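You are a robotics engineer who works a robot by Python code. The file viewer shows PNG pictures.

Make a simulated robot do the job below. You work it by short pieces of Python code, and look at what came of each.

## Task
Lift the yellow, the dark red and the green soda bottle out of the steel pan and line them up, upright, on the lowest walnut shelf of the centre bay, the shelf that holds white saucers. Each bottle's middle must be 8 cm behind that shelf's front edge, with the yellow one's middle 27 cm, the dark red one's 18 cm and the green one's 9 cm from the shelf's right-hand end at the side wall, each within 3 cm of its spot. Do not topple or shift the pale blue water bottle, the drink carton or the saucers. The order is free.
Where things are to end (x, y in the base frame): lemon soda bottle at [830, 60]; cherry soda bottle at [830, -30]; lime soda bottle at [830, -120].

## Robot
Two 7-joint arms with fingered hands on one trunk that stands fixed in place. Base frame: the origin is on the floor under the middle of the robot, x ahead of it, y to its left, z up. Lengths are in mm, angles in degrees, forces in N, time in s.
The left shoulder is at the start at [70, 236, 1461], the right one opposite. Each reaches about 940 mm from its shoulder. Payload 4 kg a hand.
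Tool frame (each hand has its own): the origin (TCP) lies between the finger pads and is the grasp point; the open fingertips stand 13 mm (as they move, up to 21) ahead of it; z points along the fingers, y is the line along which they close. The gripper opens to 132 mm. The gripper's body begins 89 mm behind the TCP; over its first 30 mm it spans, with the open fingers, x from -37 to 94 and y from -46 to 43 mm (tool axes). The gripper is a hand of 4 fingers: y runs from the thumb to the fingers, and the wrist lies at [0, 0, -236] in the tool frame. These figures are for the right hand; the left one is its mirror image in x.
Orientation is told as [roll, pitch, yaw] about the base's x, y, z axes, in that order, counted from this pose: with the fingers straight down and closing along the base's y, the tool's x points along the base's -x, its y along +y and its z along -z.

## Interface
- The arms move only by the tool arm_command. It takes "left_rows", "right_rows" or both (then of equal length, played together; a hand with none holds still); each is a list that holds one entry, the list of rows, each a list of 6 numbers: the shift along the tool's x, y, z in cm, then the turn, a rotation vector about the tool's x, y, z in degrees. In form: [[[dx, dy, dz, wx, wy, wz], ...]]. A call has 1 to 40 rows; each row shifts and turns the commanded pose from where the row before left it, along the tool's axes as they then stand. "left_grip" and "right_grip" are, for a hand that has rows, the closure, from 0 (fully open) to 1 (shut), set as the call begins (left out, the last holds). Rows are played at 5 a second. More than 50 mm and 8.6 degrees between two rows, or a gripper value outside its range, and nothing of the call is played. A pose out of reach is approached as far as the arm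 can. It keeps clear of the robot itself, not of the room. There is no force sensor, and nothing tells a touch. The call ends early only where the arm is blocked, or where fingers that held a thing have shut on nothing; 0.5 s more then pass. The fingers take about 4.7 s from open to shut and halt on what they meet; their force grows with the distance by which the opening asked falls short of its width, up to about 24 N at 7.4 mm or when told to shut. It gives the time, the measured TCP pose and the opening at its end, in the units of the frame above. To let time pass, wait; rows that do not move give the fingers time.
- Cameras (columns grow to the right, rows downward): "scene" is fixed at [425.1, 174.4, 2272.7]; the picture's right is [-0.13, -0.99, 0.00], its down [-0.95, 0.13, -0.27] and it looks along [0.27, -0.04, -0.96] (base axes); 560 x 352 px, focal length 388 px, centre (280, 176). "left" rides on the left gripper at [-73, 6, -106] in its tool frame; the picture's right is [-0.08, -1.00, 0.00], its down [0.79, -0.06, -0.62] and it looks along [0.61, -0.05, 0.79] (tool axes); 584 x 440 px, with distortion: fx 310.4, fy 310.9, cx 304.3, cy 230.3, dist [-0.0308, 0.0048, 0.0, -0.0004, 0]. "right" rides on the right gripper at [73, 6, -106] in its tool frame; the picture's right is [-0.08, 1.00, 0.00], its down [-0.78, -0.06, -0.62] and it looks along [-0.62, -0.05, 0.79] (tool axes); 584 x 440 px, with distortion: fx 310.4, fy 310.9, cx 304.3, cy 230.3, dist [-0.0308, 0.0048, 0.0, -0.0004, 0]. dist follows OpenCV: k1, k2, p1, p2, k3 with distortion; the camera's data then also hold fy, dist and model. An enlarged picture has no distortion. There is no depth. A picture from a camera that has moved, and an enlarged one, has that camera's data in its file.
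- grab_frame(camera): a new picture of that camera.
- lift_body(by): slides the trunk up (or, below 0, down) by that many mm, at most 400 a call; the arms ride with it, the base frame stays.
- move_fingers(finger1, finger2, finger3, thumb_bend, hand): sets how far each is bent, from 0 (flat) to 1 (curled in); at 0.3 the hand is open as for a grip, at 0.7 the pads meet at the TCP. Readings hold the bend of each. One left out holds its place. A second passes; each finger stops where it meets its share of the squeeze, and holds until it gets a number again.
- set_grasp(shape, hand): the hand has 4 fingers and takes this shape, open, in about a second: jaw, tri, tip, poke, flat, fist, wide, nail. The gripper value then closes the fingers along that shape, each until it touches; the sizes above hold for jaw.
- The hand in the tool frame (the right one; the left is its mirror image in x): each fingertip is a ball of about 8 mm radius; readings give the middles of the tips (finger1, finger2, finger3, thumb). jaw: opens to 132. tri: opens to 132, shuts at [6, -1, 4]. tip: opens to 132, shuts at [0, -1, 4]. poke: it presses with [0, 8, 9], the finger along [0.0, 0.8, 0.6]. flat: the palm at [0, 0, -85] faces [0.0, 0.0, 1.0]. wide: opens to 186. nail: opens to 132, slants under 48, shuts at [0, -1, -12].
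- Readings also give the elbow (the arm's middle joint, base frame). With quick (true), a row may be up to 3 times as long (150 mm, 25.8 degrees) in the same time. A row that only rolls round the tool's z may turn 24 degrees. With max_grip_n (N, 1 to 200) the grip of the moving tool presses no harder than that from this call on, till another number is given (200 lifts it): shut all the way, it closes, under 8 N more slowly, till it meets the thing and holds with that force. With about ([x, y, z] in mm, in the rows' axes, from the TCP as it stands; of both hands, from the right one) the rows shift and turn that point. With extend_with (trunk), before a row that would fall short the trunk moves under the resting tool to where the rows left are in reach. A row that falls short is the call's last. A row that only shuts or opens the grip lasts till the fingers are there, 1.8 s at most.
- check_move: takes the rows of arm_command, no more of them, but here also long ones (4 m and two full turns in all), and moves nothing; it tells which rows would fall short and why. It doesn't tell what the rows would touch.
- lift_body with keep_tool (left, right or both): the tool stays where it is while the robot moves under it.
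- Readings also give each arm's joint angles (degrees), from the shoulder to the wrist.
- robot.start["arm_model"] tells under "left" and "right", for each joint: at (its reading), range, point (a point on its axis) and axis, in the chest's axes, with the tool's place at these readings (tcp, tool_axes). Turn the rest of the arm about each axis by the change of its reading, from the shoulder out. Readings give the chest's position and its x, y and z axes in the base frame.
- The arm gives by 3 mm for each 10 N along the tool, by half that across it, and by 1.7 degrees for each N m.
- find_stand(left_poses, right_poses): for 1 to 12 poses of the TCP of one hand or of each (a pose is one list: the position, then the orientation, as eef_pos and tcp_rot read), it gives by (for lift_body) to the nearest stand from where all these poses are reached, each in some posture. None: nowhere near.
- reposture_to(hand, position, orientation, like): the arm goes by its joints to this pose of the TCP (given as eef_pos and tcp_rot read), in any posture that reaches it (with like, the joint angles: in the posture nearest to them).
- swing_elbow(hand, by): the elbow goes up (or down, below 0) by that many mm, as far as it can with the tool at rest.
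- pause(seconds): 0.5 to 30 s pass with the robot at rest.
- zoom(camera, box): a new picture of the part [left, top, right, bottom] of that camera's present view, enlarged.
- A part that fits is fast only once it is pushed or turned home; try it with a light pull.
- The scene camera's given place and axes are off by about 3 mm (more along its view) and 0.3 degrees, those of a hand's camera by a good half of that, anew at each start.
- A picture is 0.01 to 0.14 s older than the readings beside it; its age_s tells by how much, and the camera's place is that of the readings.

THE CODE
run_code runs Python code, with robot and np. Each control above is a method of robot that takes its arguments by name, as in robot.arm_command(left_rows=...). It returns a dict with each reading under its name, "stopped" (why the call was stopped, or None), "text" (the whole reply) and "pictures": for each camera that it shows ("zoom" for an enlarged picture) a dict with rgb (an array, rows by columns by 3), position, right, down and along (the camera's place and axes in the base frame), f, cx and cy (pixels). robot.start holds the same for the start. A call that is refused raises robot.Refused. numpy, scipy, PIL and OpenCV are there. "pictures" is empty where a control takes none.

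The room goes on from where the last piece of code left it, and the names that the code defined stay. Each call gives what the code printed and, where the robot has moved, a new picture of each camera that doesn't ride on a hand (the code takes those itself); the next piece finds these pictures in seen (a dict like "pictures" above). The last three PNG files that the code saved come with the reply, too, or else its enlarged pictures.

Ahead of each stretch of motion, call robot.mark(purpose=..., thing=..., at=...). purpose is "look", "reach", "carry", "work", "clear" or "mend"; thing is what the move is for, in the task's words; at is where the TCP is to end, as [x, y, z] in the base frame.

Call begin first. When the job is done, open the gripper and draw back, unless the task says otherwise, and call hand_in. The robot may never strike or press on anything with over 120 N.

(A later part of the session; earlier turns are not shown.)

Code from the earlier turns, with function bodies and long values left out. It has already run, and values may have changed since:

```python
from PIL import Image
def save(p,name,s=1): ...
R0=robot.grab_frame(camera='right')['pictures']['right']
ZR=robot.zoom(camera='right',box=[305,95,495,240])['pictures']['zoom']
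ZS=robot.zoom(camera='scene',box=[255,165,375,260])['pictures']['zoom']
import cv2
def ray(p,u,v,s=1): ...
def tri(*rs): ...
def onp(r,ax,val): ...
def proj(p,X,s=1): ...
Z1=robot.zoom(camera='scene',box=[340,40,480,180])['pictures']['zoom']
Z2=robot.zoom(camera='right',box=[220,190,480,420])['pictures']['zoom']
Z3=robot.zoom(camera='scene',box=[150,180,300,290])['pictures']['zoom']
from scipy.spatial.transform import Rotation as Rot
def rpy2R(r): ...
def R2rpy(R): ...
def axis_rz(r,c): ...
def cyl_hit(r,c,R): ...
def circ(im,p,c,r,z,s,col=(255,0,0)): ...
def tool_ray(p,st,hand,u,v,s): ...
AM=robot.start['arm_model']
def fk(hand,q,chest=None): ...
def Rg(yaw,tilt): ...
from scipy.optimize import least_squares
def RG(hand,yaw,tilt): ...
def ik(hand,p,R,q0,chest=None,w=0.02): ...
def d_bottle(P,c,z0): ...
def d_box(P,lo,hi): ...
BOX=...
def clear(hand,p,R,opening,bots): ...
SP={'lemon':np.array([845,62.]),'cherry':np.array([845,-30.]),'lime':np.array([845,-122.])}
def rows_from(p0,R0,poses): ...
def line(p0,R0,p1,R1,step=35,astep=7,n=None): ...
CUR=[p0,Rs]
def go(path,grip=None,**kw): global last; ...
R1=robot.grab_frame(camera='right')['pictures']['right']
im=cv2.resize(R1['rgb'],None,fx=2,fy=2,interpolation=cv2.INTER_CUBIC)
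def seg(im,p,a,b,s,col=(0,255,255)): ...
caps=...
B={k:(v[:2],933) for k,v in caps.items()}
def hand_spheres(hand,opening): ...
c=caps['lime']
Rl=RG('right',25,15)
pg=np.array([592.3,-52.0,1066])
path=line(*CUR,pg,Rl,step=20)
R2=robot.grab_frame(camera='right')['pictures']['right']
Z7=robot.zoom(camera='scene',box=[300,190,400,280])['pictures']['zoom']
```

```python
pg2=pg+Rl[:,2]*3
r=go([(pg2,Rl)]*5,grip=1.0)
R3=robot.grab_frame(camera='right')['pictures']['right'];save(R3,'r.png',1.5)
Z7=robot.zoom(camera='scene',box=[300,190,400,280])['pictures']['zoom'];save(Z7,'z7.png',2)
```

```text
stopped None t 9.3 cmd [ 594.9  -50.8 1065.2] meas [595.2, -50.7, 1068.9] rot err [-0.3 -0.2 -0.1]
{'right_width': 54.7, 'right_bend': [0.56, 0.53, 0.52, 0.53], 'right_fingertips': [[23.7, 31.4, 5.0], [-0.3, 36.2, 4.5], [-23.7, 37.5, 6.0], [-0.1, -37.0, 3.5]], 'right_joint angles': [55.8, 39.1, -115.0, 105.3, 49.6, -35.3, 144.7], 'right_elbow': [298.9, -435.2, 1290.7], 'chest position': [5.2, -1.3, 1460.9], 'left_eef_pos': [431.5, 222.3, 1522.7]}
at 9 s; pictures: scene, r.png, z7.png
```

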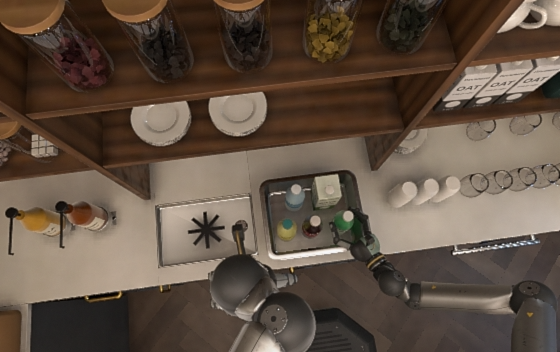

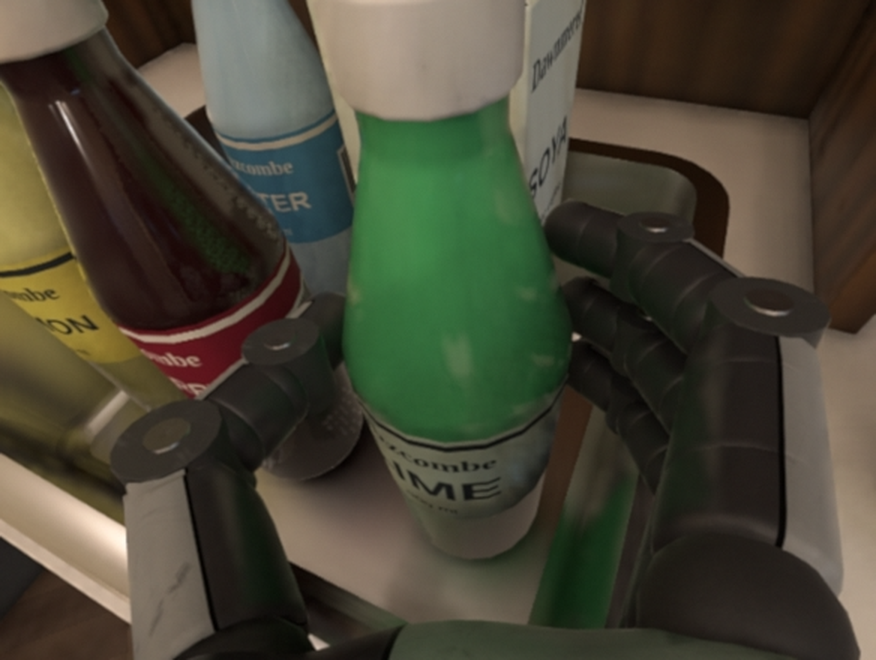

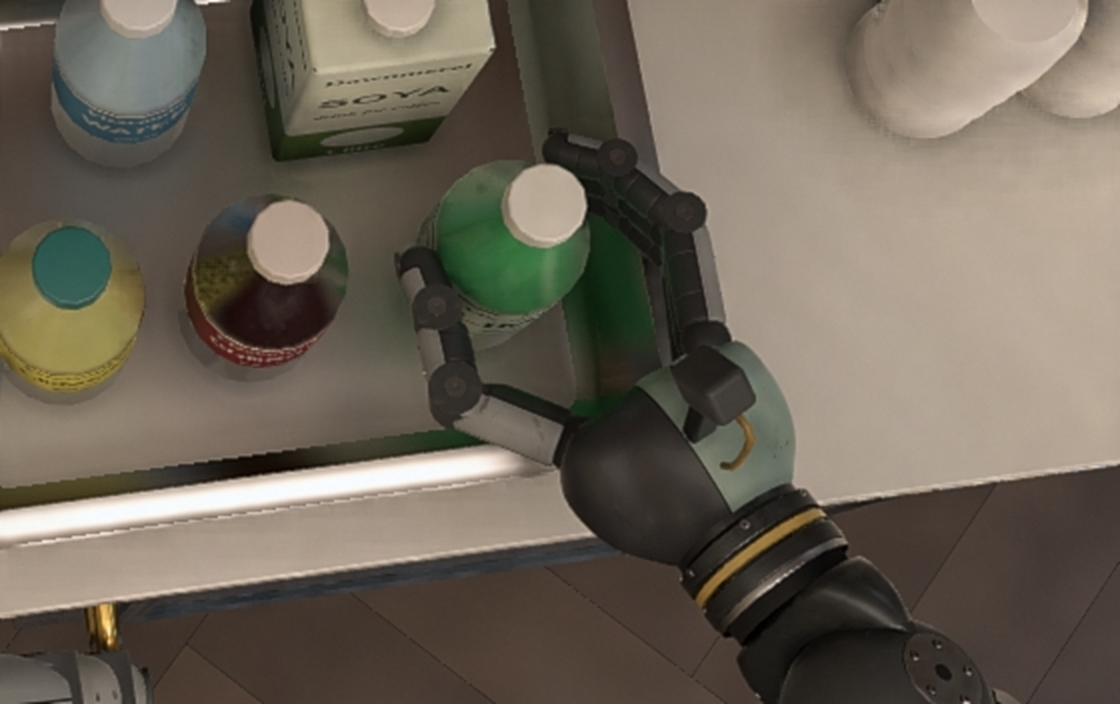

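```python
from scipy.interpolate import BSpline
def curve(ctrl,vmax=38,v0=14,v1=14,acc=9,amax=7):
    # ctrl rows: x,y,z,yaw,tilt ; clamped quadratic B-spline
    C=np.array(ctrl,float);k=min(2,len(C)-1);n=len(C)
    t=np.r_[[0]*k,np.linspace(0,1,n-k+1),[1]*k];X=BSpline(t,C,k)(np.linspace(0,1,1000))
    ds=np.maximum(np.linalg.norm(np.diff(X[:,:3],axis=0),axis=1),np.linalg.norm(np.diff(X[:,3:],axis=0),axis=1)*vmax/amax)
    s=np.r_[0,np.cumsum(ds)]
    for m in range(1,41):
        i=np.arange(m);v=np.minimum(vmax,np.minimum(v0+acc*i,v1+acc*i[::-1]))
        if v.sum()>=s[-1]: break
    ss=np.cumsum(v)/v.sum()*s[-1]
    Y=np.array([np.interp(ss,s,X[:,j]) for j in range(5)]).T
    return [(y[:3],RG('right',y[3],y[4])) for y in Y]
def bottle_clear(p,h,bots):
    a=np.linspace(0,2*np.pi,24,endpoint=False)
    P=np.vstack([np.c_[p[0]+r_*np.cos(a),p[1]+r_*np.sin(a),np.full(24,p[2]-h+z)] for r_,z in [(31.5,0),(31.5,30),(31.5,60),(31.5,100),(31.5,135),(23,165),(15,216)]])
    out={k:float(d_box(P,*b).min()) for k,b in BOX.items() if k!='counter'}
    for k,(c,z0) in bots.items(): out[k]=float(d_bottle(P,c,z0).min())
    return {k:round(v) for k,v in sorted(out.items(),key=lambda kv:kv[1])[:2]}
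def show(path,op,bots,h=None):
    for P,R in path: print(P.round(),clear('right',P+[0,0,2],R,op,bots),bottle_clear(P,h,bots) if h else '')
grasp_lime=dict(last)
del B['lime']
path=curve([[*pg2,25,15],[pg2[0]-3,pg2[1],1230,22,15],[620,-100,1440,5,15],[700,-124,1487,0,15]])
show(path,60,B,135)
chk=robot.check_move(right_rows=[rows_from(*CUR,path+[([848,-124,1475],RG('right',0,15))])])['text'];print(chk)
if chk.startswith('every row'):
    robot.mark(purpose='carry',thing='green soda bottle',at=[848,-124,1460])
    r=go(path)
    R4=robot.grab_frame(camera='right')['pictures']['right'];save(R4,'r.png',2)
    Z8=robot.zoom(camera='scene',box=[330,80,470,220])['pictures']['zoom'];save(Z8,'z8.png',2)
```

```text
[ 595.  -51. 1079.] {'rimR': 20, 'cherry': 21, 'rimF': 34} {'rimR': 24, 'carton': 32}
[ 594.  -51. 1101.] {'cherry': 28, 'rimR': 42, 'carton': 43} {'rimR': 23, 'carton': 32}
[ 594.  -52. 1132.] {'cherry': 36, 'carton': 50, 'rimR': 72} {'rimR': 23, 'carton': 32}
[ 595.  -54. 1169.] {'cherry': 42, 'carton': 60, 'rimR': 107} {'rimR': 21, 'carton': 32}
[ 596.  -56. 1205.] {'cherry': 67, 'carton': 80, 'lemon': 134} {'carton': 32, 'cherry': 39}
[ 597.  -60. 1242.] {'cherry': 99, 'carton': 109, 'shelf': 150} {'carton': 30, 'cherry': 52}
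[ 600.  -64. 1278.] {'cherry': 134, 'carton': 141, 'shelf': 145} {'carton': 33, 'cherry': 63}
[ 603.  -71. 1314.] {'shelf': 143, 'cherry': 170, 'wall': 172} {'carton': 60, 'cherry': 77}
[ 608.  -79. 1349.] {'shelf': 146, 'wall': 165, 'cherry': 206} {'carton': 92, 'cherry': 104}
[ 617.  -88. 1384.] {'shelf': 148, 'wall': 154, 'upper': 239} {'shelf': 125, 'carton': 126}
[ 631.  -97. 1416.] {'wall': 138, 'shelf': 147, 'upper': 205} {'shelf': 111, 'wall': 148}
[ 651. -107. 1446.] {'wall': 117, 'shelf': 148, 'upper': 171} {'shelf': 91, 'wall': 126}
[ 672. -115. 1467.] {'wall': 96, 'upper': 142, 'shelf': 148} {'shelf': 71, 'wall': 105}
[ 689. -121. 1480.] {'wall': 79, 'upper': 122, 'shelf': 149} {'shelf': 57, 'upper': 85}
[ 700. -124. 1487.] {'wall': 68, 'upper': 110, 'shelf': 150} {'shelf': 49, 'upper': 72}
every row is in reach
right fingertips at the last pose, as now bent (base frame): [[857.0, -155.0, 1499.0], [851.0, -160.0, 1476.0], [845.0, -162.0, 1454.0], [850.0, -87.0, 1477.0]]
stopped None t 13.7 cmd [ 700. -124. 1487.] meas [698.8, -123.6, 1489.7] rot err [-0.1 -0.  -0.1]
{'right_width': 0.0, 'right_bend': [0.72, 0.69, 0.71, 0.7], 'right_fingertips': [[22.7, 2.3, 4.4], [0.1, 8.1, 6.1], [-23.5, 6.5, 5.3], [0.0, -5.6, 3.4]], 'right_joint angles': [50.0, 8.4, -16.5, 116.1, -37.3, -89.7, 145.7], 'right_elbow': [354.8, -278.7, 1259.0], 'chest position': [4.2, 0.2, 1460.0], 'left_eef_pos': [431.2, 222.8, 1522.7]}
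at 14 s; pictures: scene, r.png, z8.png
```

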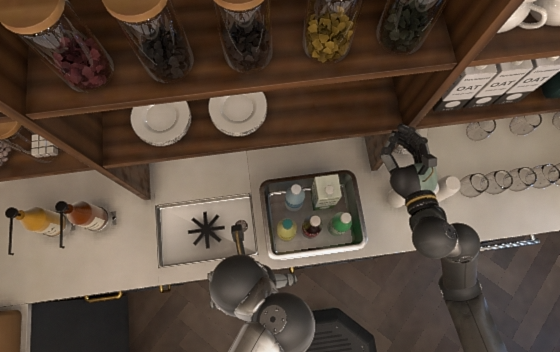

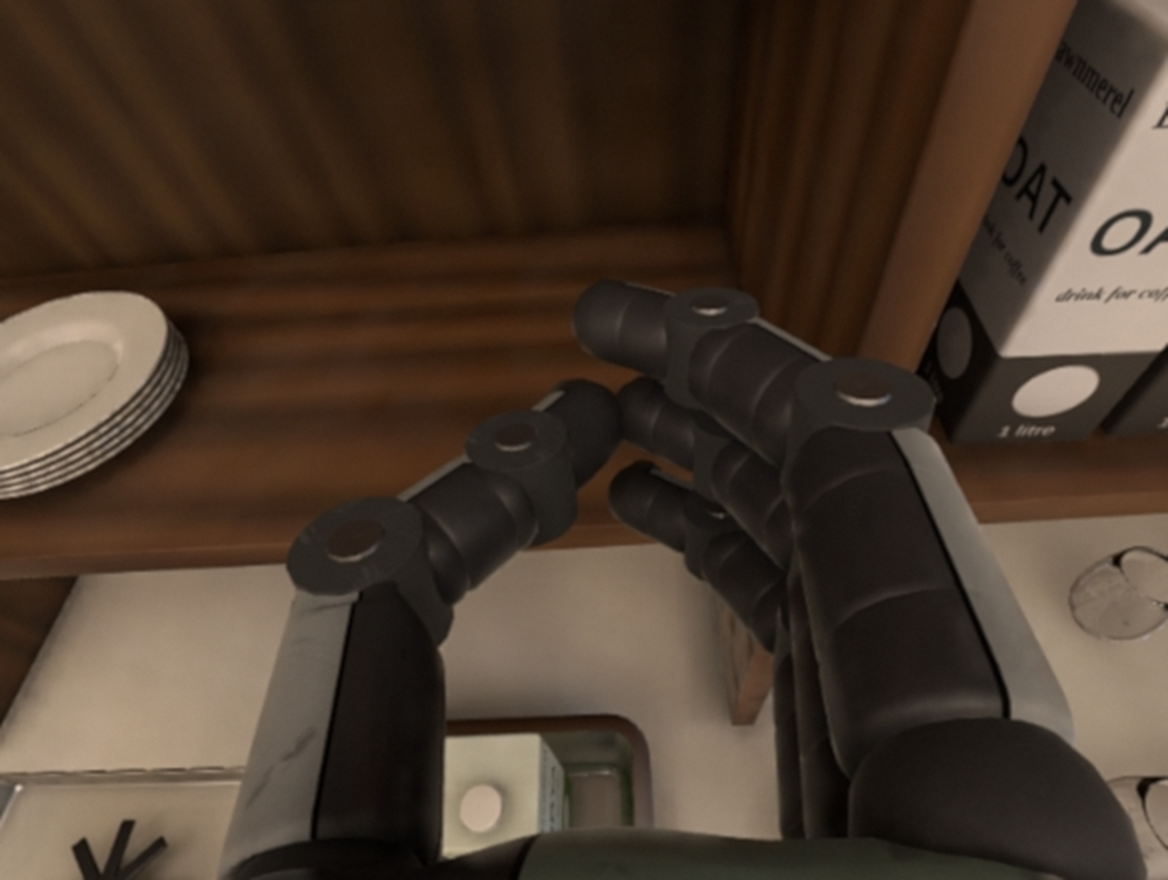

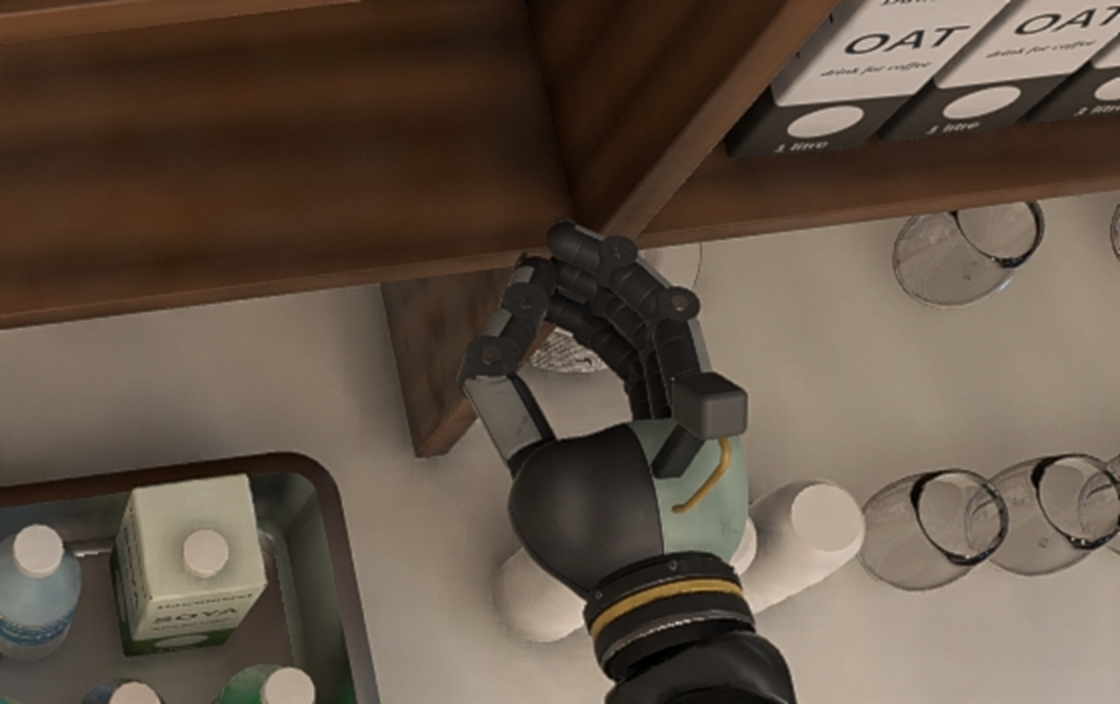

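```python
print(last['text'])
ZS2=robot.zoom(camera='scene',box=[255,165,375,260])['pictures']['zoom'];save(ZS2,'zs.png',2)
Z9=robot.zoom(camera='right',box=[0,200,160,320])['pictures']['zoom'];save(Z9,'z9.png',2)
Z10=robot.zoom(camera='right',box=[200,250,420,430])['pictures']['zoom'];save(Z10,'z10.png',2)
```

```text
time: 13.7
left_eef_pos: [431.2, 222.8, 1522.7]
left_tcp_rot: [0.0, 0.1, 0.0]
left_width: 131.8
left_shape: jaw
left_bend: [0.3, 0.3, 0.3, 0.3]
left_fingertips: [[-23.6, 73.1, 5.3], [-0.2, 73.5, 5.0], [23.2, 74.3, 4.6], [0.5, -76.1, 4.8]]
left_joint angles: [168.9, 23.0, -138.4, 99.6, -84.0, 65.3, -132.6]
left_elbow: [156.9, 351.7, 1776.8]
right_eef_pos: [698.8, -123.6, 1489.7]
right_tcp_rot: [0.4, 75.0, -179.7]
right_width: 0.0
right_shape: jaw
right_bend: [0.72, 0.69, 0.71, 0.7]
right_fingertips: [[22.7, 2.3, 4.4], [0.1, 8.1, 6.1], [-23.5, 6.5, 5.3], [0.0, -5.6, 3.4]]
right_joint angles: [50.0, 8.4, -16.5, 116.1, -37.3, -89.7, 145.7]
right_elbow: [354.8, -278.7, 1259.0]
right joints allow a turn about the tool's z of: [110.0, -350.0]
trunk travel left (down, up): [-940.0, 0.0]
chest position: [4.2, 0.2, 1460.0]
chest axes: [[1.0, 0.0, -0.0032], [0.0, 1.0, -0.0003], [0.0032, 0.0003, 1.0]]
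at 14 s; pictures: zs.png, z9.png, z10.png
```

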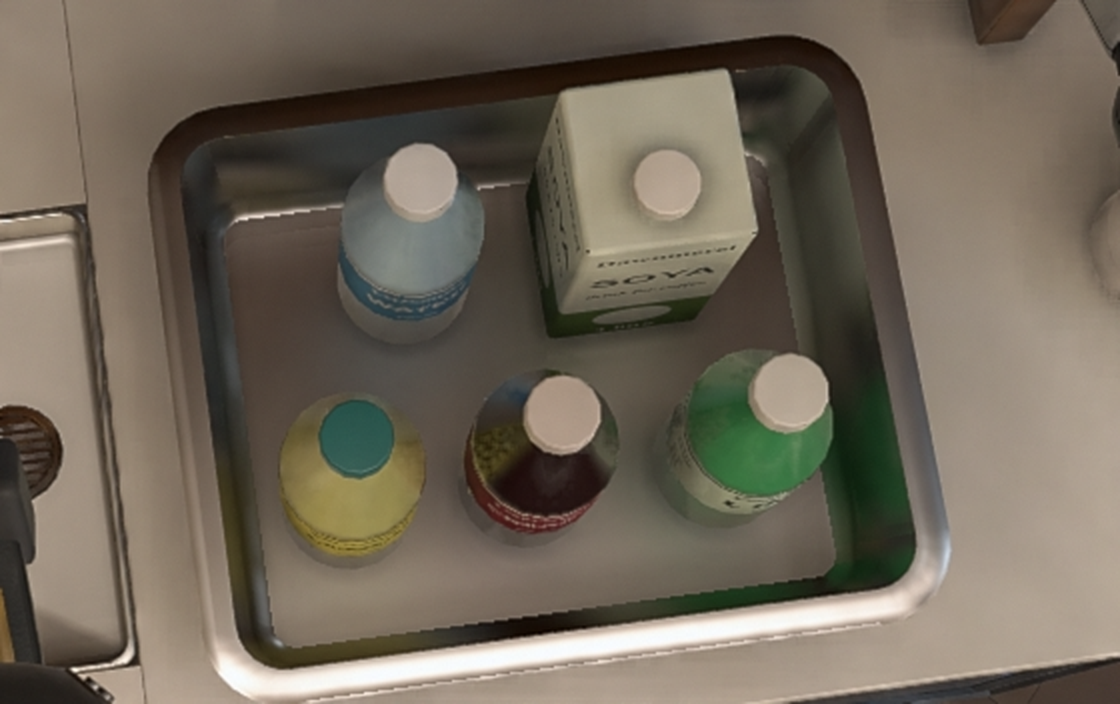

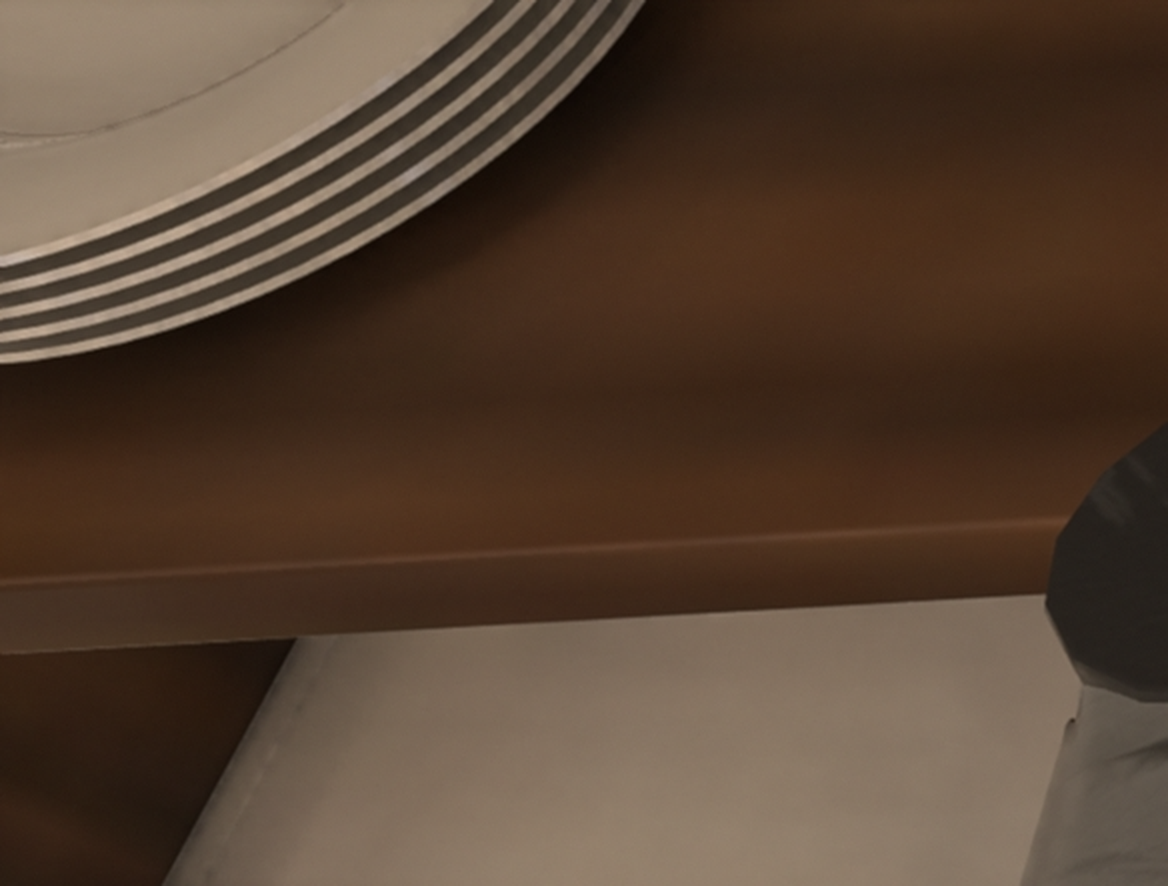

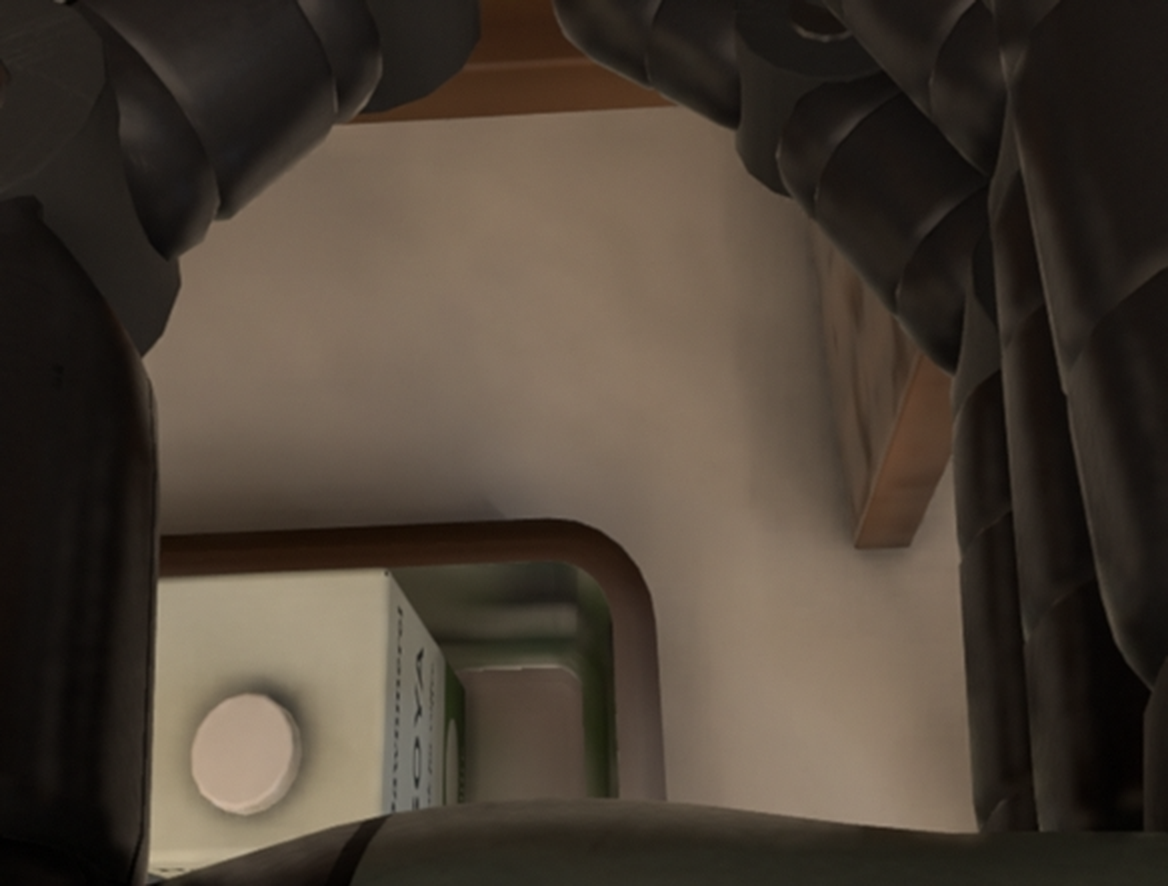

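```python
def fix(p,e):
    M=np.column_stack([p['right'],p['down'],p['along']]);M2=M@Rot.from_rotvec(np.radians(e[:3])).as_matrix()
    q=dict(p);q['position']=np.array(p['position'])+M@e[3:6];q['right'],q['down'],q['along']=M2.T;return q
H,S='h','s'
OBS={
'lime':[(H,ZR,347,553,2),(S,ZS,806,377,2),(H,R1,580,73,2)],
'cherry':[(H,ZR,686,525,2),(S,ZS,563,413,2),(H,R1,286,56,2)],
'lemon':[(H,ZR,975,508,2),(S,ZS,356,437,2),(H,R1,104,45,2)],
'water':[(H,ZR,772,793,2),(S,ZS,420,178,2)],
'cFR':[(H,ZR,347,690,2),(S,ZS,756,232,2),(H,R1,642,71,2)],
'cFL':[(H,ZR,563,678,2),(S,ZS,588,250,2),(H,R1,474,60,2)],
'cBR':[(H,ZR,338,857,2),(S,ZS,728,70,2),(H,Z10,388,570,2)],
'ccap':[(H,ZR,455,763,2),(S,ZS,667,182,2),(H,Z10,241,754,2)],
'footL':[(H,Z2,352,69,2),(S,Z1,366,658,2),(H,Z10,854,548,2)],
'footR':[(H,Z2,321,70,2),(S,Z1,395,655,2),(H,Z10,909,547,2),(H,R3,858,333,1.5)],
'back':[(H,Z2,387,329,2),(H,R1,966,146,2),(H,R2,809,118,1.5)],
'shback':[(H,Z2,381,808,2),(H,R4,723,225,2)],
'lfoot':[(S,Z3,83,125,2),(H,R1,84,191,2)],
'shtop':[(H,Z2,328,554,2),(S,Z1,529,444,2)],
'shbot':[(H,Z2,330,516,2),(S,Z1,523,460,2)],
}
LIN={'shtop':[(H,Z2,955,524,2),(S,Z1,0,507,2),(H,Z9,0,583,2),(H,Z9,1050,522,2),(H,Z10,520,63,2)],'shbot':[(H,Z2,955,487,2),(S,Z1,0,523,2),(H,Z9,0,654,2),(H,Z9,1040,594,2),(H,Z10,520,114,2)]}
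names=list(OBS);X0=np.concatenate([tri(*[ray(*o[1:]) for o in OBS[n]])[0] for n in names])
def res(x):
    E={H:x[:6],S:x[6:12]};out=[x[:3]/.17,x[3:6]/2,x[6:9]/.3,x[9:12]/np.array([3,3,6])]
    for i,n in enumerate(names):
        X=x[12+3*i:15+3*i]
        for k,p,u,v,s in OBS[n]:
            o,d=ray(fix(p,E[k]),u,v,s);out.append(np.cross(X-o,d)/(0.7+np.linalg.norm(X-o)*.0012))
        for k,p,u,v,s in LIN.get(n,[]):
            o,d=ray(fix(p,E[k]),u,v,s);nn=np.cross(d,[0,1,0]);out.append([(X-o)@nn/np.linalg.norm(nn)/1.5])
    return np.concatenate(out)
sol=least_squares(res,np.r_[np.zeros(12),X0]);EH,ES=sol.x[:6],sol.x[6:12]
print(EH.round(2),ES.round(2),sol.cost)
for i,n in enumerate(names): print(n,sol.x[12+3*i:15+3*i].round(1))
xs=sol.x[12+3*names.index('shtop')]
print('upper',onp(ray(fix(Z1,ES),795,115,2),0,xs),onp(ray(fix(Z1,ES),776,146,2),0,xs))
print('lime old/new',onp(ray(fix(ZS,ES),806,377,2),2,1149),onp(ray(fix(ZS,ES),790,391,2),2,1149))
for z in (1025,1030,1035):
    print(z,'rimR in',onp(ray(fix(Z10,EH),614,700,2),2,z),onp(ray(fix(ZS,ES),895,440,2),2,z),onp(ray(fix(ZR,EH),127,300,2),2,z),'out',onp(ray(fix(Z10,EH),660,700,2),2,z),'back out',onp(ray(fix(Z10,EH),400,525,2),2,z),onp(ray(fix(ZR,EH),250,786,2),2,z),onp(ray(fix(R1,EH),740,177,2),2,z),'front in',onp(ray(fix(ZS,ES),720,610,2),2,z))
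```

```text
[ 0.1   0.07 -0.    0.69 -1.11 -0.01] [-0.06  0.22 -0.01  0.86  0.44  1.87] 3.532781279243929
lime [ 590.4  -53.8 1152. ]
cherry [ 589.6   43.3 1150.9]
lemon [ 590.9  125.7 1150.1]
water [ 690.4   85.8 1150.4]
cFR [ 654.9  -47.8 1127.7]
cFL [ 656.8   21.2 1126.3]
cBR [ 725.2  -49.2 1126.7]
ccap [ 677.7  -14.4 1140.2]
footL [ 771.7 -208.2  935.9]
footR [ 770.7 -230.   937.3]
back [1034.5 -206.6  937.4]
shback [1021.1 -203.8 1327.6]
lfoot [771.  580.7 937.6]
shtop [ 775.9 -206.3 1322.6]
shbot [ 773.8 -206.6 1304.8]
upper [ 775.9 -207.7 1633.5] [ 775.9 -210.2 1611.5]
lime old/new [ 590.7  -53.6 1149. ] [ 586.1  -46.4 1149. ]
1025 rimR in [ 705.4 -110.7 1025. ] [ 576.7 -112.2 1025. ] [ 560.8 -110.2 1025. ] out [ 704.9 -126.1 1025. ] back out [ 764.7  -35.8 1025. ] [ 769.   -67.7 1025. ] [ 778.7  -61.2 1025. ] front in [ 514.7  -24.1 1025. ]
1030 rimR in [ 704.6 -110.9 1030. ] [ 576.1 -111.1 1030. ] [ 558.8 -110.4 1030. ] out [ 704.1 -126.2 1030. ] back out [ 763.4  -36.7 1030. ] [ 765.2  -68.3 1030. ] [ 769.7  -63.  1030. ] front in [ 514.3  -23.3 1030. ]
1035 rimR in [ 703.8 -111.  1035. ] [ 575.5 -109.9 1035. ] [ 556.7 -110.6 1035. ] out [ 703.3 -126.2 1035. ] back out [ 762.   -37.5 1035. ] [ 761.4  -68.8 1035. ] [ 760.7  -64.7 1035. ] front in [ 513.9  -22.5 1035. ]
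at 14 s; pictures: none, as the robot has not moved
```

```python
caps={'lime':np.array([586,-46.3,1151.]),'cherry':np.array([589.6,43.5,1151.]),'lemon':np.array([590.9,126,1151.]),'water':np.array([690.5,86,1151.])}
B={k:(v[:2],938) for k,v in caps.items()}
BOX.update({'rimF':([498,-126,935],[514,200,1034]),'rimB':([747,-126,935],[763,200,1034]),'rimR':([498,-126,935],[763,-110.5,1034]),'rimL':([498,183,935],[763,200,1034]),'carton':([655,-49,935],[726,22,1127]),'shelf':([773,-900,1302],[1030,900,1326]),'upper':([773,-900,1611],[1030,900,1636]),'wall':([770,-231,935],[1030,-206,2000])})
def gpose(c,z,yaw,tilt):
    R=RG('right',yaw,tilt);return np.r_[c[:2],z]-R[:,2]*4.3,R
for z,tilt in [(1056,14),(1054,16),(1052,18),(1050,20)]:
    for yaw in (-5,0,4,8,12):
        p,R=gpose(caps['lime'],z,yaw,tilt)
        print(z,tilt,yaw,clear('right',p,R,71,{k:B[k] for k in ('cherry','water')}))
# bottle profile from the close picture
im=cv2.resize(R2['rgb'],None,fx=2,fy=2,interpolation=cv2.INTER_CUBIC)
for r_,z in [(31.5,1040),(31.5,1050),(31.5,1060),(31.5,1070)]: circ(im,fix(R2,EH),[590.5,-53.5],r_,z,2)
Image.fromarray(im[200:760,400:860]).resize((920,1120)).save('o.png')
```

```text
1056 14 -5 {'cherry': 2, 'rimF': 4, 'rimR': 6}
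1056 14 0 {'rimR': 4, 'cherry': 4, 'rimF': 5}
1056 14 4 {'rimR': 2, 'cherry': 5, 'rimF': 6}
1056 14 8 {'rimR': 1, 'cherry': 6, 'rimF': 7}
1056 14 12 {'rimR': -1, 'rimF': 8, 'cherry': 8}
1054 16 -5 {'cherry': 2, 'rimF': 4, 'rimR': 6}
1054 16 0 {'rimR': 4, 'cherry': 4, 'rimF': 6}
1054 16 4 {'rimR': 2, 'cherry': 5, 'rimF': 6}
1054 16 8 {'rimR': 0, 'cherry': 6, 'rimF': 7}
1054 16 12 {'rimR': -1, 'cherry': 8, 'rimF': 8}
1052 18 -5 {'cherry': 2, 'rimF': 5, 'rimR': 6}
1052 18 0 {'rimR': 3, 'cherry': 4, 'rimF': 6}
1052 18 4 {'rimR': 1, 'cherry': 5, 'rimF': 7}
1052 18 8 {'rimR': 0, 'cherry': 6, 'rimF': 8}
1052 18 12 {'rimR': -2, 'cherry': 8, 'rimF': 9}
1050 20 -5 {'cherry': 2, 'rimF': 5, 'rimR': 6}
1050 20 0 {'rimR': 3, 'cherry': 4, 'rimF': 6}
1050 20 4 {'rimR': 1, 'cherry': 5, 'rimF': 8}
1050 20 8 {'rimR': -1, 'cherry': 6, 'rimF': 8}
1050 20 12 {'rimR': -2, 'cherry': 8, 'rimF': 10}
at 14 s; pictures: o.png
```

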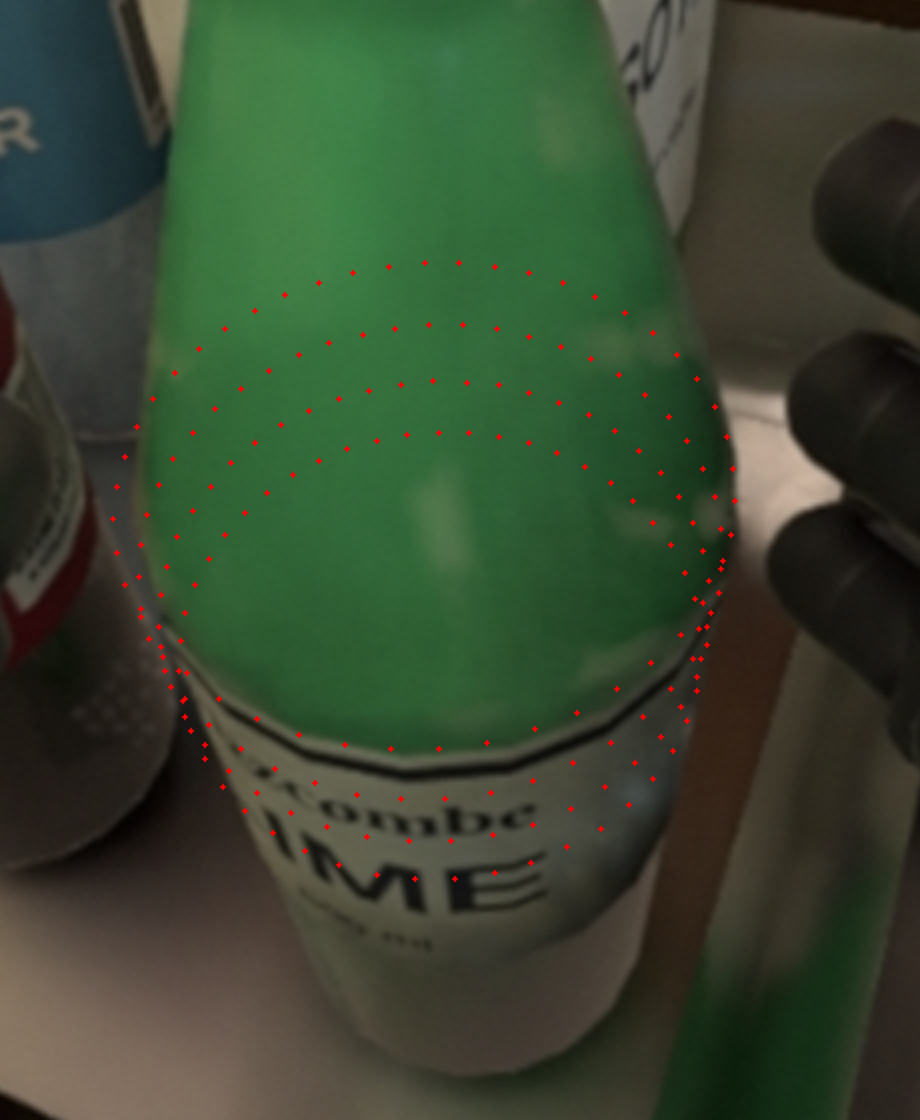

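```python
caps['lime'][:2]=[586.3,-47.2];B['lime']=(caps['lime'][:2],938)
path=curve([[700,-124,1487,0,15],[600,-90,1400,0,15],[520,-48,1200,0,16],[530,-47.5,1110,0,16],[548,-47.5,1075,0,16]],vmax=45,v0=20,v1=12,acc=12)
show(path,71,B)
chk=robot.check_move(right_rows=[rows_from(*CUR,path+[gpose(caps['lime'],1051,0,16)])])['text'];print(chk)
if chk.startswith('every row'):
    robot.mark(purpose='mend',thing='green soda bottle',at=[582,-47,1054])
    r=go(path,grip=0.455)
    R5=robot.grab_frame(camera='right')['pictures']['right']
    im=cv2.resize(R5['rgb'],None,fx=2,fy=2,interpolation=cv2.INTER_CUBIC)
    for n in ('lime','cherry'):
        for r_,z in [(15,1151),(15,1135),(30.5,1066),(30.5,1006),(30,941)]: circ(im,fix(R5,EH),caps[n],r_,z,2)
    seg(im,fix(R5,EH),[514,-110.5,1034],[514,185,1034],2);seg(im,fix(R5,EH),[514,-110.5,1034],[747,-110.5,1034],2);seg(im,fix(R5,EH),[498,-126,1034],[763,-126,1034],2)
    Image.fromarray(im).save('o.png')
```

```text
[ 686. -119. 1474.] {'wall': 77, 'upper': 129, 'shelf': 147} 
[ 664. -111. 1453.] {'wall': 101, 'shelf': 145, 'upper': 159} 
[ 635. -101. 1422.] {'wall': 131, 'shelf': 150, 'upper': 201} 
[ 608.  -91. 1388.] {'wall': 159, 'shelf': 163, 'lime': 219} 
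[ 585.  -81. 1351.] {'shelf': 176, 'lime': 180, 'wall': 185} 
[ 565.  -72. 1312.] {'lime': 142, 'cherry': 162, 'shelf': 189} 
[ 549.  -63. 1272.] {'lime': 105, 'cherry': 124, 'carton': 166} 
[ 536.  -56. 1230.] {'lime': 74, 'cherry': 90, 'lemon': 144} 
[ 526.  -50. 1187.] {'lime': 56, 'cherry': 63, 'rimF': 124} 
[ 527.  -48. 1143.] {'lime': 45, 'cherry': 51, 'rimF': 80} 
[ 535.  -48. 1108.] {'lime': 32, 'cherry': 37, 'rimF': 47} 
[ 543.  -48. 1086.] {'lime': 22, 'cherry': 25, 'rimF': 28} 
[ 548.  -48. 1075.] {'lime': 17, 'rimF': 18, 'rimR': 19} 
right hand would fall short: row 7, 8, 9, 10, 11 (row 7: joint 3, 7 at its end (1 is at the shoulder); short by 19.0 mm and 0.0 degrees; another posture of the arm reaches the last pose; with extend_with the robot looks for a place from which the rows are in reach)
right fingertips at the last pose, as now bent (base frame): [[592.0, -50.0, 1075.0], [587.0, -56.0, 1052.0], [580.0, -54.0, 1031.0], [585.0, -42.0, 1053.0]]
at 14 s; pictures: scene
```

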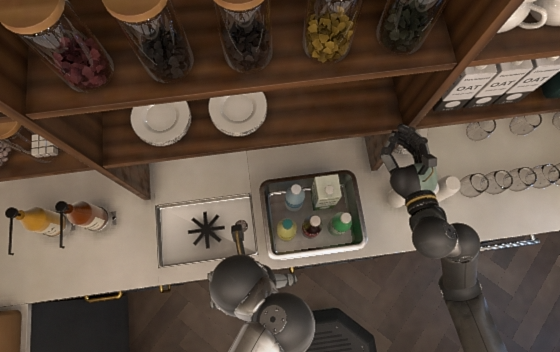

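```python
cands={'a':[[700,-124,1487,0,15],[660,-100,1380,0,15],[570,-50,1230,0,16],[560,-47.5,1120,0,16],[560,-47.5,1080,0,16]],
'b':[[700,-124,1487,0,15],[670,-100,1380,0,12],[550,-50,1200,0,15],[545,-47.5,1120,0,16],[555,-47.5,1075,0,16]],
'c':[[700,-124,1487,0,15],[620,-100,1440,5,15],[575,-50,1230,15,15],[560,-47.5,1120,3,16],[560,-47.5,1080,0,16]]}
for k,c in cands.items():
    path=curve(c,vmax=45,v0=20,v1=12,acc=12)
    print(k,robot.check_move(right_rows=[rows_from(*CUR,path+[gpose(caps['lime'],1051,0,16)])])['text'])
    q=np.array(last['right_joint angles'])
    for P,R in path:
        q,e=ik('right',P,R,q);print(P.round(),q.round(),round(e,1),clear('right',P,R,71,B))
```

```text
a right hand would fall short: row 8, 9, 10, 11, 12 (row 8: joint 3, 7 at its end (1 is at the shoulder); short by 11.0 mm and 0.0 degrees; another posture of the arm reaches the last pose; with extend_with the robot looks for a place from which the rows are in reach)
right fingertips at the last pose, as now bent (base frame): [[592.0, -50.0, 1075.0], [588.0, -56.0, 1052.0], [580.0, -54.0, 1031.0], [585.0, -42.0, 1053.0]]
[ 694. -120. 1470.] [ 49.  13. -21. 117. -36. -88. 150.] 0.0 {'wall': 70, 'upper': 130, 'shelf': 137}
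[ 683. -114. 1443.] [ 47.  17. -26. 119. -34. -87. 155.] 0.0 {'wall': 83, 'shelf': 123, 'upper': 159}
[ 667. -105. 1407.] [ 48.  25. -36. 122. -32. -86. 164.] 0.0 {'wall': 101, 'shelf': 114, 'upper': 193}
[ 650.  -95. 1370.] [ 53.  33. -51. 125. -24. -85. 172.] 0.0 {'shelf': 118, 'wall': 120, 'lime': 206}
[ 632.  -84. 1335.] [ 66.  40. -76. 127.  -3. -86. 172.] 0.1 {'shelf': 126, 'wall': 141, 'lime': 169}
[ 612.  -73. 1300.] [  84.   38. -106.  128.   21.  -89.  172.] 0.1 {'lime': 130, 'shelf': 142, 'cherry': 150}
[ 593.  -63. 1265.] [  99.   25. -133.  127.   46.  -93.  172.] 0.1 {'lime': 92, 'cherry': 112, 'carton': 135}
[ 577.  -54. 1227.] [ 102.   12. -147.  124.   64.  -98.  172.] 3.2 {'lime': 56, 'cherry': 75, 'carton': 113}
[ 567.  -49. 1188.] [  97.   10. -147.  121.   64.  -98.  172.] 11.3 {'lime': 30, 'cherry': 41, 'carton': 95}
[ 563.  -48. 1146.] [  92.   10. -147.  117.   63.  -96.  172.] 17.2 {'lime': 25, 'cherry': 28, 'carton': 82}
[ 561.  -48. 1113.] [  87.    9. -147.  112.   63.  -94.  172.] 20.6 {'lime': 17, 'cherry': 23, 'rimR': 51}
[ 560.  -48. 1091.] [  84.    9. -147.  109.   63.  -93.  172.] 22.1 {'lime': 13, 'cherry': 16, 'rimR': 31}
[ 560.  -48. 1080.] [  82.    9. -147.  108.   63.  -92.  172.] 22.6 {'lime': 11, 'cherry': 13, 'rimR': 21}
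b right hand would fall short: row 8, 9, 10, 11 (row 8: joint 3, 7 at its end (1 is at the shoulder); short by 42.0 mm and 0.0 degrees; another posture of the arm reaches the last pose; with extend_with the robot looks for a place from which the rows are in reach)
right fingertips at the last pose, as now bent (base frame): [[592.0, -50.0, 1075.0], [588.0, -56.0, 1052.0], [580.0, -54.0, 1030.0], [585.0, -42.0, 1053.0]]
[ 695. -120. 1469.] [ 49.  14. -22. 117. -35. -87. 151.] 0.0 {'wall': 69, 'upper': 130, 'shelf': 136}
[ 686. -114. 1441.] [ 49.  21. -30. 119. -32. -85. 158.] 0.0 {'wall': 81, 'shelf': 119, 'upper': 160}
[ 671. -104. 1403.] [ 53.  31. -44. 122. -28. -83. 169.] 0.0 {'wall': 98, 'shelf': 108, 'upper': 195}
[ 654.  -95. 1366.] [ 63.  39. -67. 125. -10. -83. 172.] 0.0 {'shelf': 113, 'wall': 118, 'lime': 197}
[ 634.  -86. 1329.] [ 80.  41. -96. 126.  13. -85. 172.] 0.1 {'shelf': 123, 'wall': 140, 'lime': 164}
[ 612.  -76. 1294.] [  96.   32. -125.  127.   37.  -89.  172.] 0.1 {'lime': 126, 'shelf': 143, 'cherry': 145}
[ 590.  -67. 1259.] [ 106.   15. -147.  126.   63.  -96.  172.] 0.7 {'lime': 88, 'cherry': 108, 'carton': 133}
[ 569.  -58. 1223.] [ 102.   12. -147.  125.   63.  -98.  172.] 10.4 {'lime': 56, 'cherry': 73, 'carton': 116}
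[ 553.  -51. 1184.] [  98.   10. -147.  123.   64.  -99.  172.] 18.7 {'lime': 37, 'cherry': 45, 'carton': 105}
[ 547.  -48. 1142.] [  92.    9. -147.  118.   63.  -98.  172.] 23.7 {'lime': 32, 'cherry': 37, 'rimR': 79}
[ 549.  -48. 1109.] [  87.    9. -147.  113.   63.  -95.  172.] 25.1 {'lime': 22, 'cherry': 27, 'rimR': 47}
[ 553.  -48. 1086.] [  83.    9. -147.  110.   63.  -93.  172.] 25.0 {'lime': 16, 'cherry': 18, 'rimR': 26}
[ 555.  -48. 1075.] [  82.    9. -147.  108.   63.  -92.  172.] 24.6 {'lime': 13, 'cherry': 15, 'rimR': 17}
c every row is in reach
right fingertips at the last pose, as now bent (base frame): [[592.0, -50.0, 1075.0], [587.0, -56.0, 1052.0], [580.0, -54.0, 1031.0], [585.0, -42.0, 1053.0]]
[ 685. -119. 1477.] [ 47.   9. -17. 118. -37. -89. 146.] 0.0 {'wall': 78, 'upper': 129, 'shelf': 148}
[ 662. -111. 1459.] [ 43.   9. -17. 123. -38. -89. 146.] 0.0 {'wall': 100, 'shelf': 147, 'upper': 156}
[ 636. -101. 1428.] [ 38.  11. -19. 129. -38. -88. 149.] 0.0 {'wall': 127, 'shelf': 148, 'upper': 195}
[ 616.  -90. 1392.] [ 36.  20. -26. 132. -37. -84. 158.] 0.0 {'wall': 149, 'shelf': 151, 'lime': 222}
[ 602.  -80. 1354.] [ 46.  37. -47. 134. -27. -79. 172.] 0.1 {'shelf': 153, 'wall': 165, 'lime': 181}
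[ 593.  -70. 1313.] [ 78.  47. -97. 134.  10. -76. 172.] 0.2 {'lime': 140, 'shelf': 154, 'cherry': 160}
[ 585.  -61. 1273.] [ 103.   32. -138.  132.   44.  -77.  172.] 0.1 {'lime': 98, 'cherry': 119, 'carton': 140}
[ 577.  -54. 1231.] [  96.   21. -147.  126.   84.  -76.  143.] 3.0 {'lime': 58, 'cherry': 80, 'carton': 110}
[ 570.  -49. 1190.] [  91.   19. -147.  122.   84.  -76.  144.] 10.5 {'lime': 27, 'cherry': 45, 'carton': 91}
[ 564.  -48. 1148.] [  86.   16. -147.  117.   84.  -79.  147.] 18.9 {'lime': 23, 'cherry': 29, 'rimR': 84}
[ 561.  -48. 1114.] [  82.   13. -147.  112.   84.  -83.  149.] 23.2 {'lime': 16, 'cherry': 24, 'rimR': 52}
[ 560.  -48. 1091.] [  79.   11. -147.  108.   84.  -84.  151.] 24.5 {'lime': 13, 'cherry': 17, 'rimR': 31}
[ 560.  -48. 1080.] [  78.   10. -147.  105.   84.  -85.  151.] 24.7 {'lime': 11, 'cherry': 13, 'rimR': 21}
at 14 s; pictures: scene
```

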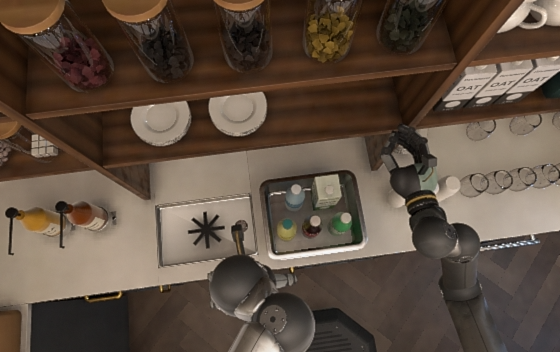

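```python
def sim(path,q,start=None,sub=2):
    out=[];p,R=start or CUR
    for P,Q in path:
        for a,b in line(p,R,P,Q,n=sub): q,e=ik('right',a,b,q)
        out.append((q,e));p,R=P,Q
    return out
lo,hi=np.array(AM['right']['range']).T
qn=np.array(last['right_joint angles'])
for yw,tl in [(0,0),(15,0),(25,5),(-15,5),(-15,15),(25,15),(15,-10)]:
    c=[[700,-124,1487,0,15],[630,-100,1410,yw,tl],[575,-55,1260,yw,tl],[552,-47.5,1130,0,16],[556,-47.5,1078,0,16]]
    path=curve(c,vmax=45,v0=20,v1=12,acc=12)
    o=sim(path,qn,sub=1);Q=np.array([a for a,b in o])
    print(yw,tl,len(path),'end',Q[-1].round(),'margin',np.minimum(Q-lo,hi-Q).min(0).round(),'maxstep',np.abs(np.diff(Q,axis=0)).max().round(),robot.check_move(right_rows=[rows_from(*CUR,path+[gpose(caps['lime'],1051,0,16)])])['text'][:30])
```

```text
0 0 13 end [  82.    9. -147.  108.   63.  -92.  172.] margin [51. 32.  0. 16. 21. 14.  0.] maxstep 55.0 right hand would fall short: r
15 0 13 end [ 14.  18. -72. 106.  71. -35.  94.] margin [80. 36. 75. 12. 11. 31. 18.] maxstep 34.0 every row is in reach
right fi
25 5 14 end [-18. -12. -27. 110.  28. -16.  68.] margin [ 48.  11. 119.  12.  40.  30.  26.] maxstep 14.0 every row is in reach
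right fi
-15 5 13 end [  82.    9. -147.  108.   63.  -92.  172.] margin [57. 24.  0. 20. 16.  0.  0.] maxstep 39.0 right hand would fall short: r
-15 15 13 end [  82.    9. -147.  108.   63.  -92.  172.] margin [67. 25.  0. 20. 14.  0.  0.] maxstep 26.0 right hand would fall short: r
25 15 13 end [-23. -22. -19. 111.  17. -14.  62.] margin [ 43.   0. 126.  11.   0.  28.  26.] maxstep 31.0 right hand would fall short: r
15 -10 14 end [ 20.  20. -79. 105.  76. -38.  97.] margin [86. 38. 66. 15.  6. 31. 15.] maxstep 39.0 every row is in reach
right fi
at 14 s; pictures: scene
```

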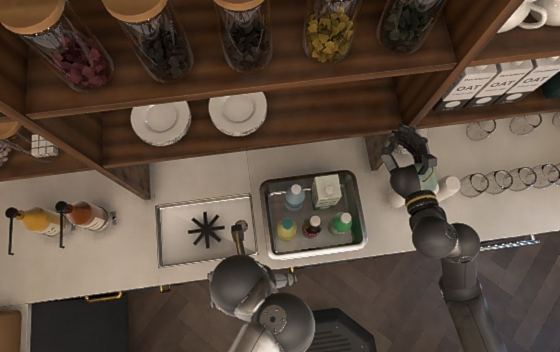

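```python
yw,tl=22,4
path=curve([[700,-124,1487,0,15],[630,-100,1410,yw,tl],[565,-55,1260,yw,tl],[548,-47.5,1130,0,16],[556,-47.5,1078,0,16]],vmax=42,v0=18,v1=12,acc=11)
for (P,R),(q,e) in zip(path,sim(path,qn)): print(P.round(),q.round(),round(e,1),clear('right',P,R,71,B))
chk=robot.check_move(right_rows=[rows_from(*CUR,path+[gpose(caps['lime'],1051,0,16)])])['text'];print(chk)
def overlay(p,names,fn='o.png'):
    im=cv2.resize(p['rgb'],None,fx=2,fy=2,interpolation=cv2.INTER_CUBIC);f=fix(p,EH)
    for n in names:
        for r_,z in [(15,1151),(15,1135),(30.5,1066),(30.5,1006),(30,941)]: circ(im,f,caps[n],r_,z,2)
    seg(im,f,[514,-110.5,1034],[514,185,1034],2);seg(im,f,[514,-110.5,1034],[747,-110.5,1034],2);seg(im,f,[498,-126,1034],[763,-126,1034],2)
    Image.fromarray(im).save(fn)
if chk.startswith('every row'):
    robot.mark(purpose='mend',thing='green soda bottle',at=[582,-47,1054])
    r=go(path,grip=0.455)
    R5=robot.grab_frame(camera='right')['pictures']['right']
    overlay(R5,('lime','cherry'))
```

```text
[ 692. -121. 1478.] [ 47.  10. -17. 118. -38. -85. 146.] 0.0 {'wall': 70, 'upper': 124, 'shelf': 143}
[ 678. -116. 1461.] [ 42.  12. -15. 122. -38. -80. 146.] 0.0 {'wall': 83, 'shelf': 136, 'upper': 144}
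[ 657. -108. 1435.] [ 35.  18. -17. 127. -35. -70. 146.] 0.0 {'wall': 104, 'shelf': 128, 'upper': 175}
[ 634.  -98. 1403.] [ 27.  24. -20. 131. -22. -60. 139.] 0.0 {'wall': 126, 'shelf': 127, 'upper': 213}
[ 614.  -88. 1369.] [ 18.  26. -23. 133. -11. -53. 129.] 0.0 {'shelf': 134, 'wall': 148, 'lime': 198}
[ 597.  -77. 1334.] [ 11.  25. -25. 134.  -1. -47. 119.] 0.0 {'shelf': 147, 'lime': 162, 'wall': 168}
[ 583.  -67. 1298.] [  5.  23. -29. 133.   8. -43. 107.] 0.0 {'lime': 123, 'cherry': 147, 'carton': 159}
[ 570.  -59. 1260.] [ -0.  19. -33. 132.  17. -39.  97.] 0.0 {'lime': 85, 'cherry': 110, 'carton': 131}
[ 561.  -54. 1221.] [ -5.  14. -36. 129.  26. -36.  86.] 0.0 {'lime': 50, 'cherry': 76, 'carton': 110}
[ 555.  -51. 1184.] [ -8.   8. -39. 125.  36. -32.  77.] 0.0 {'lime': 30, 'cherry': 47, 'carton': 100}
[ 552.  -49. 1144.] [ -9.   3. -41. 120.  43. -28.  73.] 0.0 {'lime': 29, 'cherry': 36, 'rimR': 80}
[ 553.  -48. 1111.] [-10.   1. -41. 115.  44. -24.  74.] 0.0 {'lime': 20, 'cherry': 27, 'rimR': 49}
[ 554.  -48. 1089.] [-10.   1. -41. 111.  44. -22.  76.] 0.0 {'lime': 16, 'cherry': 19, 'rimR': 29}
[ 556.  -48. 1078.] [-10.   1. -41. 109.  44. -21.  78.] 0.0 {'lime': 12, 'cherry': 15, 'rimR': 19}
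every row is in reach
right fingertips at the last pose, as now bent (base frame): [[592.0, -50.0, 1075.0], [587.0, -56.0, 1052.0], [580.0, -54.0, 1031.0], [585.0, -42.0, 1053.0]]
stopped None t 17.6 cmd [ 556.   -47.5 1078. ] meas [556.0, -48.3, 1079.4] rot err [ 0.1 -0.1  0.2]
{'right_width': 72.0, 'right_bend': [0.49, 0.48, 0.48, 0.48], 'right_fingertips': [[23.2, 43.4, 4.9], [-0.8, 43.2, 6.3], [-22.7, 43.8, 4.1], [-0.6, -45.6, 3.9]], 'right_joint angles': [-9.1, 2.6, -41.9, 110.0, 44.9, -21.4, 78.6], 'right_elbow': [36.7, -228.8, 1113.2], 'chest position': [3.6, 0.6, 1460.4], 'left_eef_pos': [432.0, 223.2, 1524.1]}
at 18 s; pictures: scene, o.png
```

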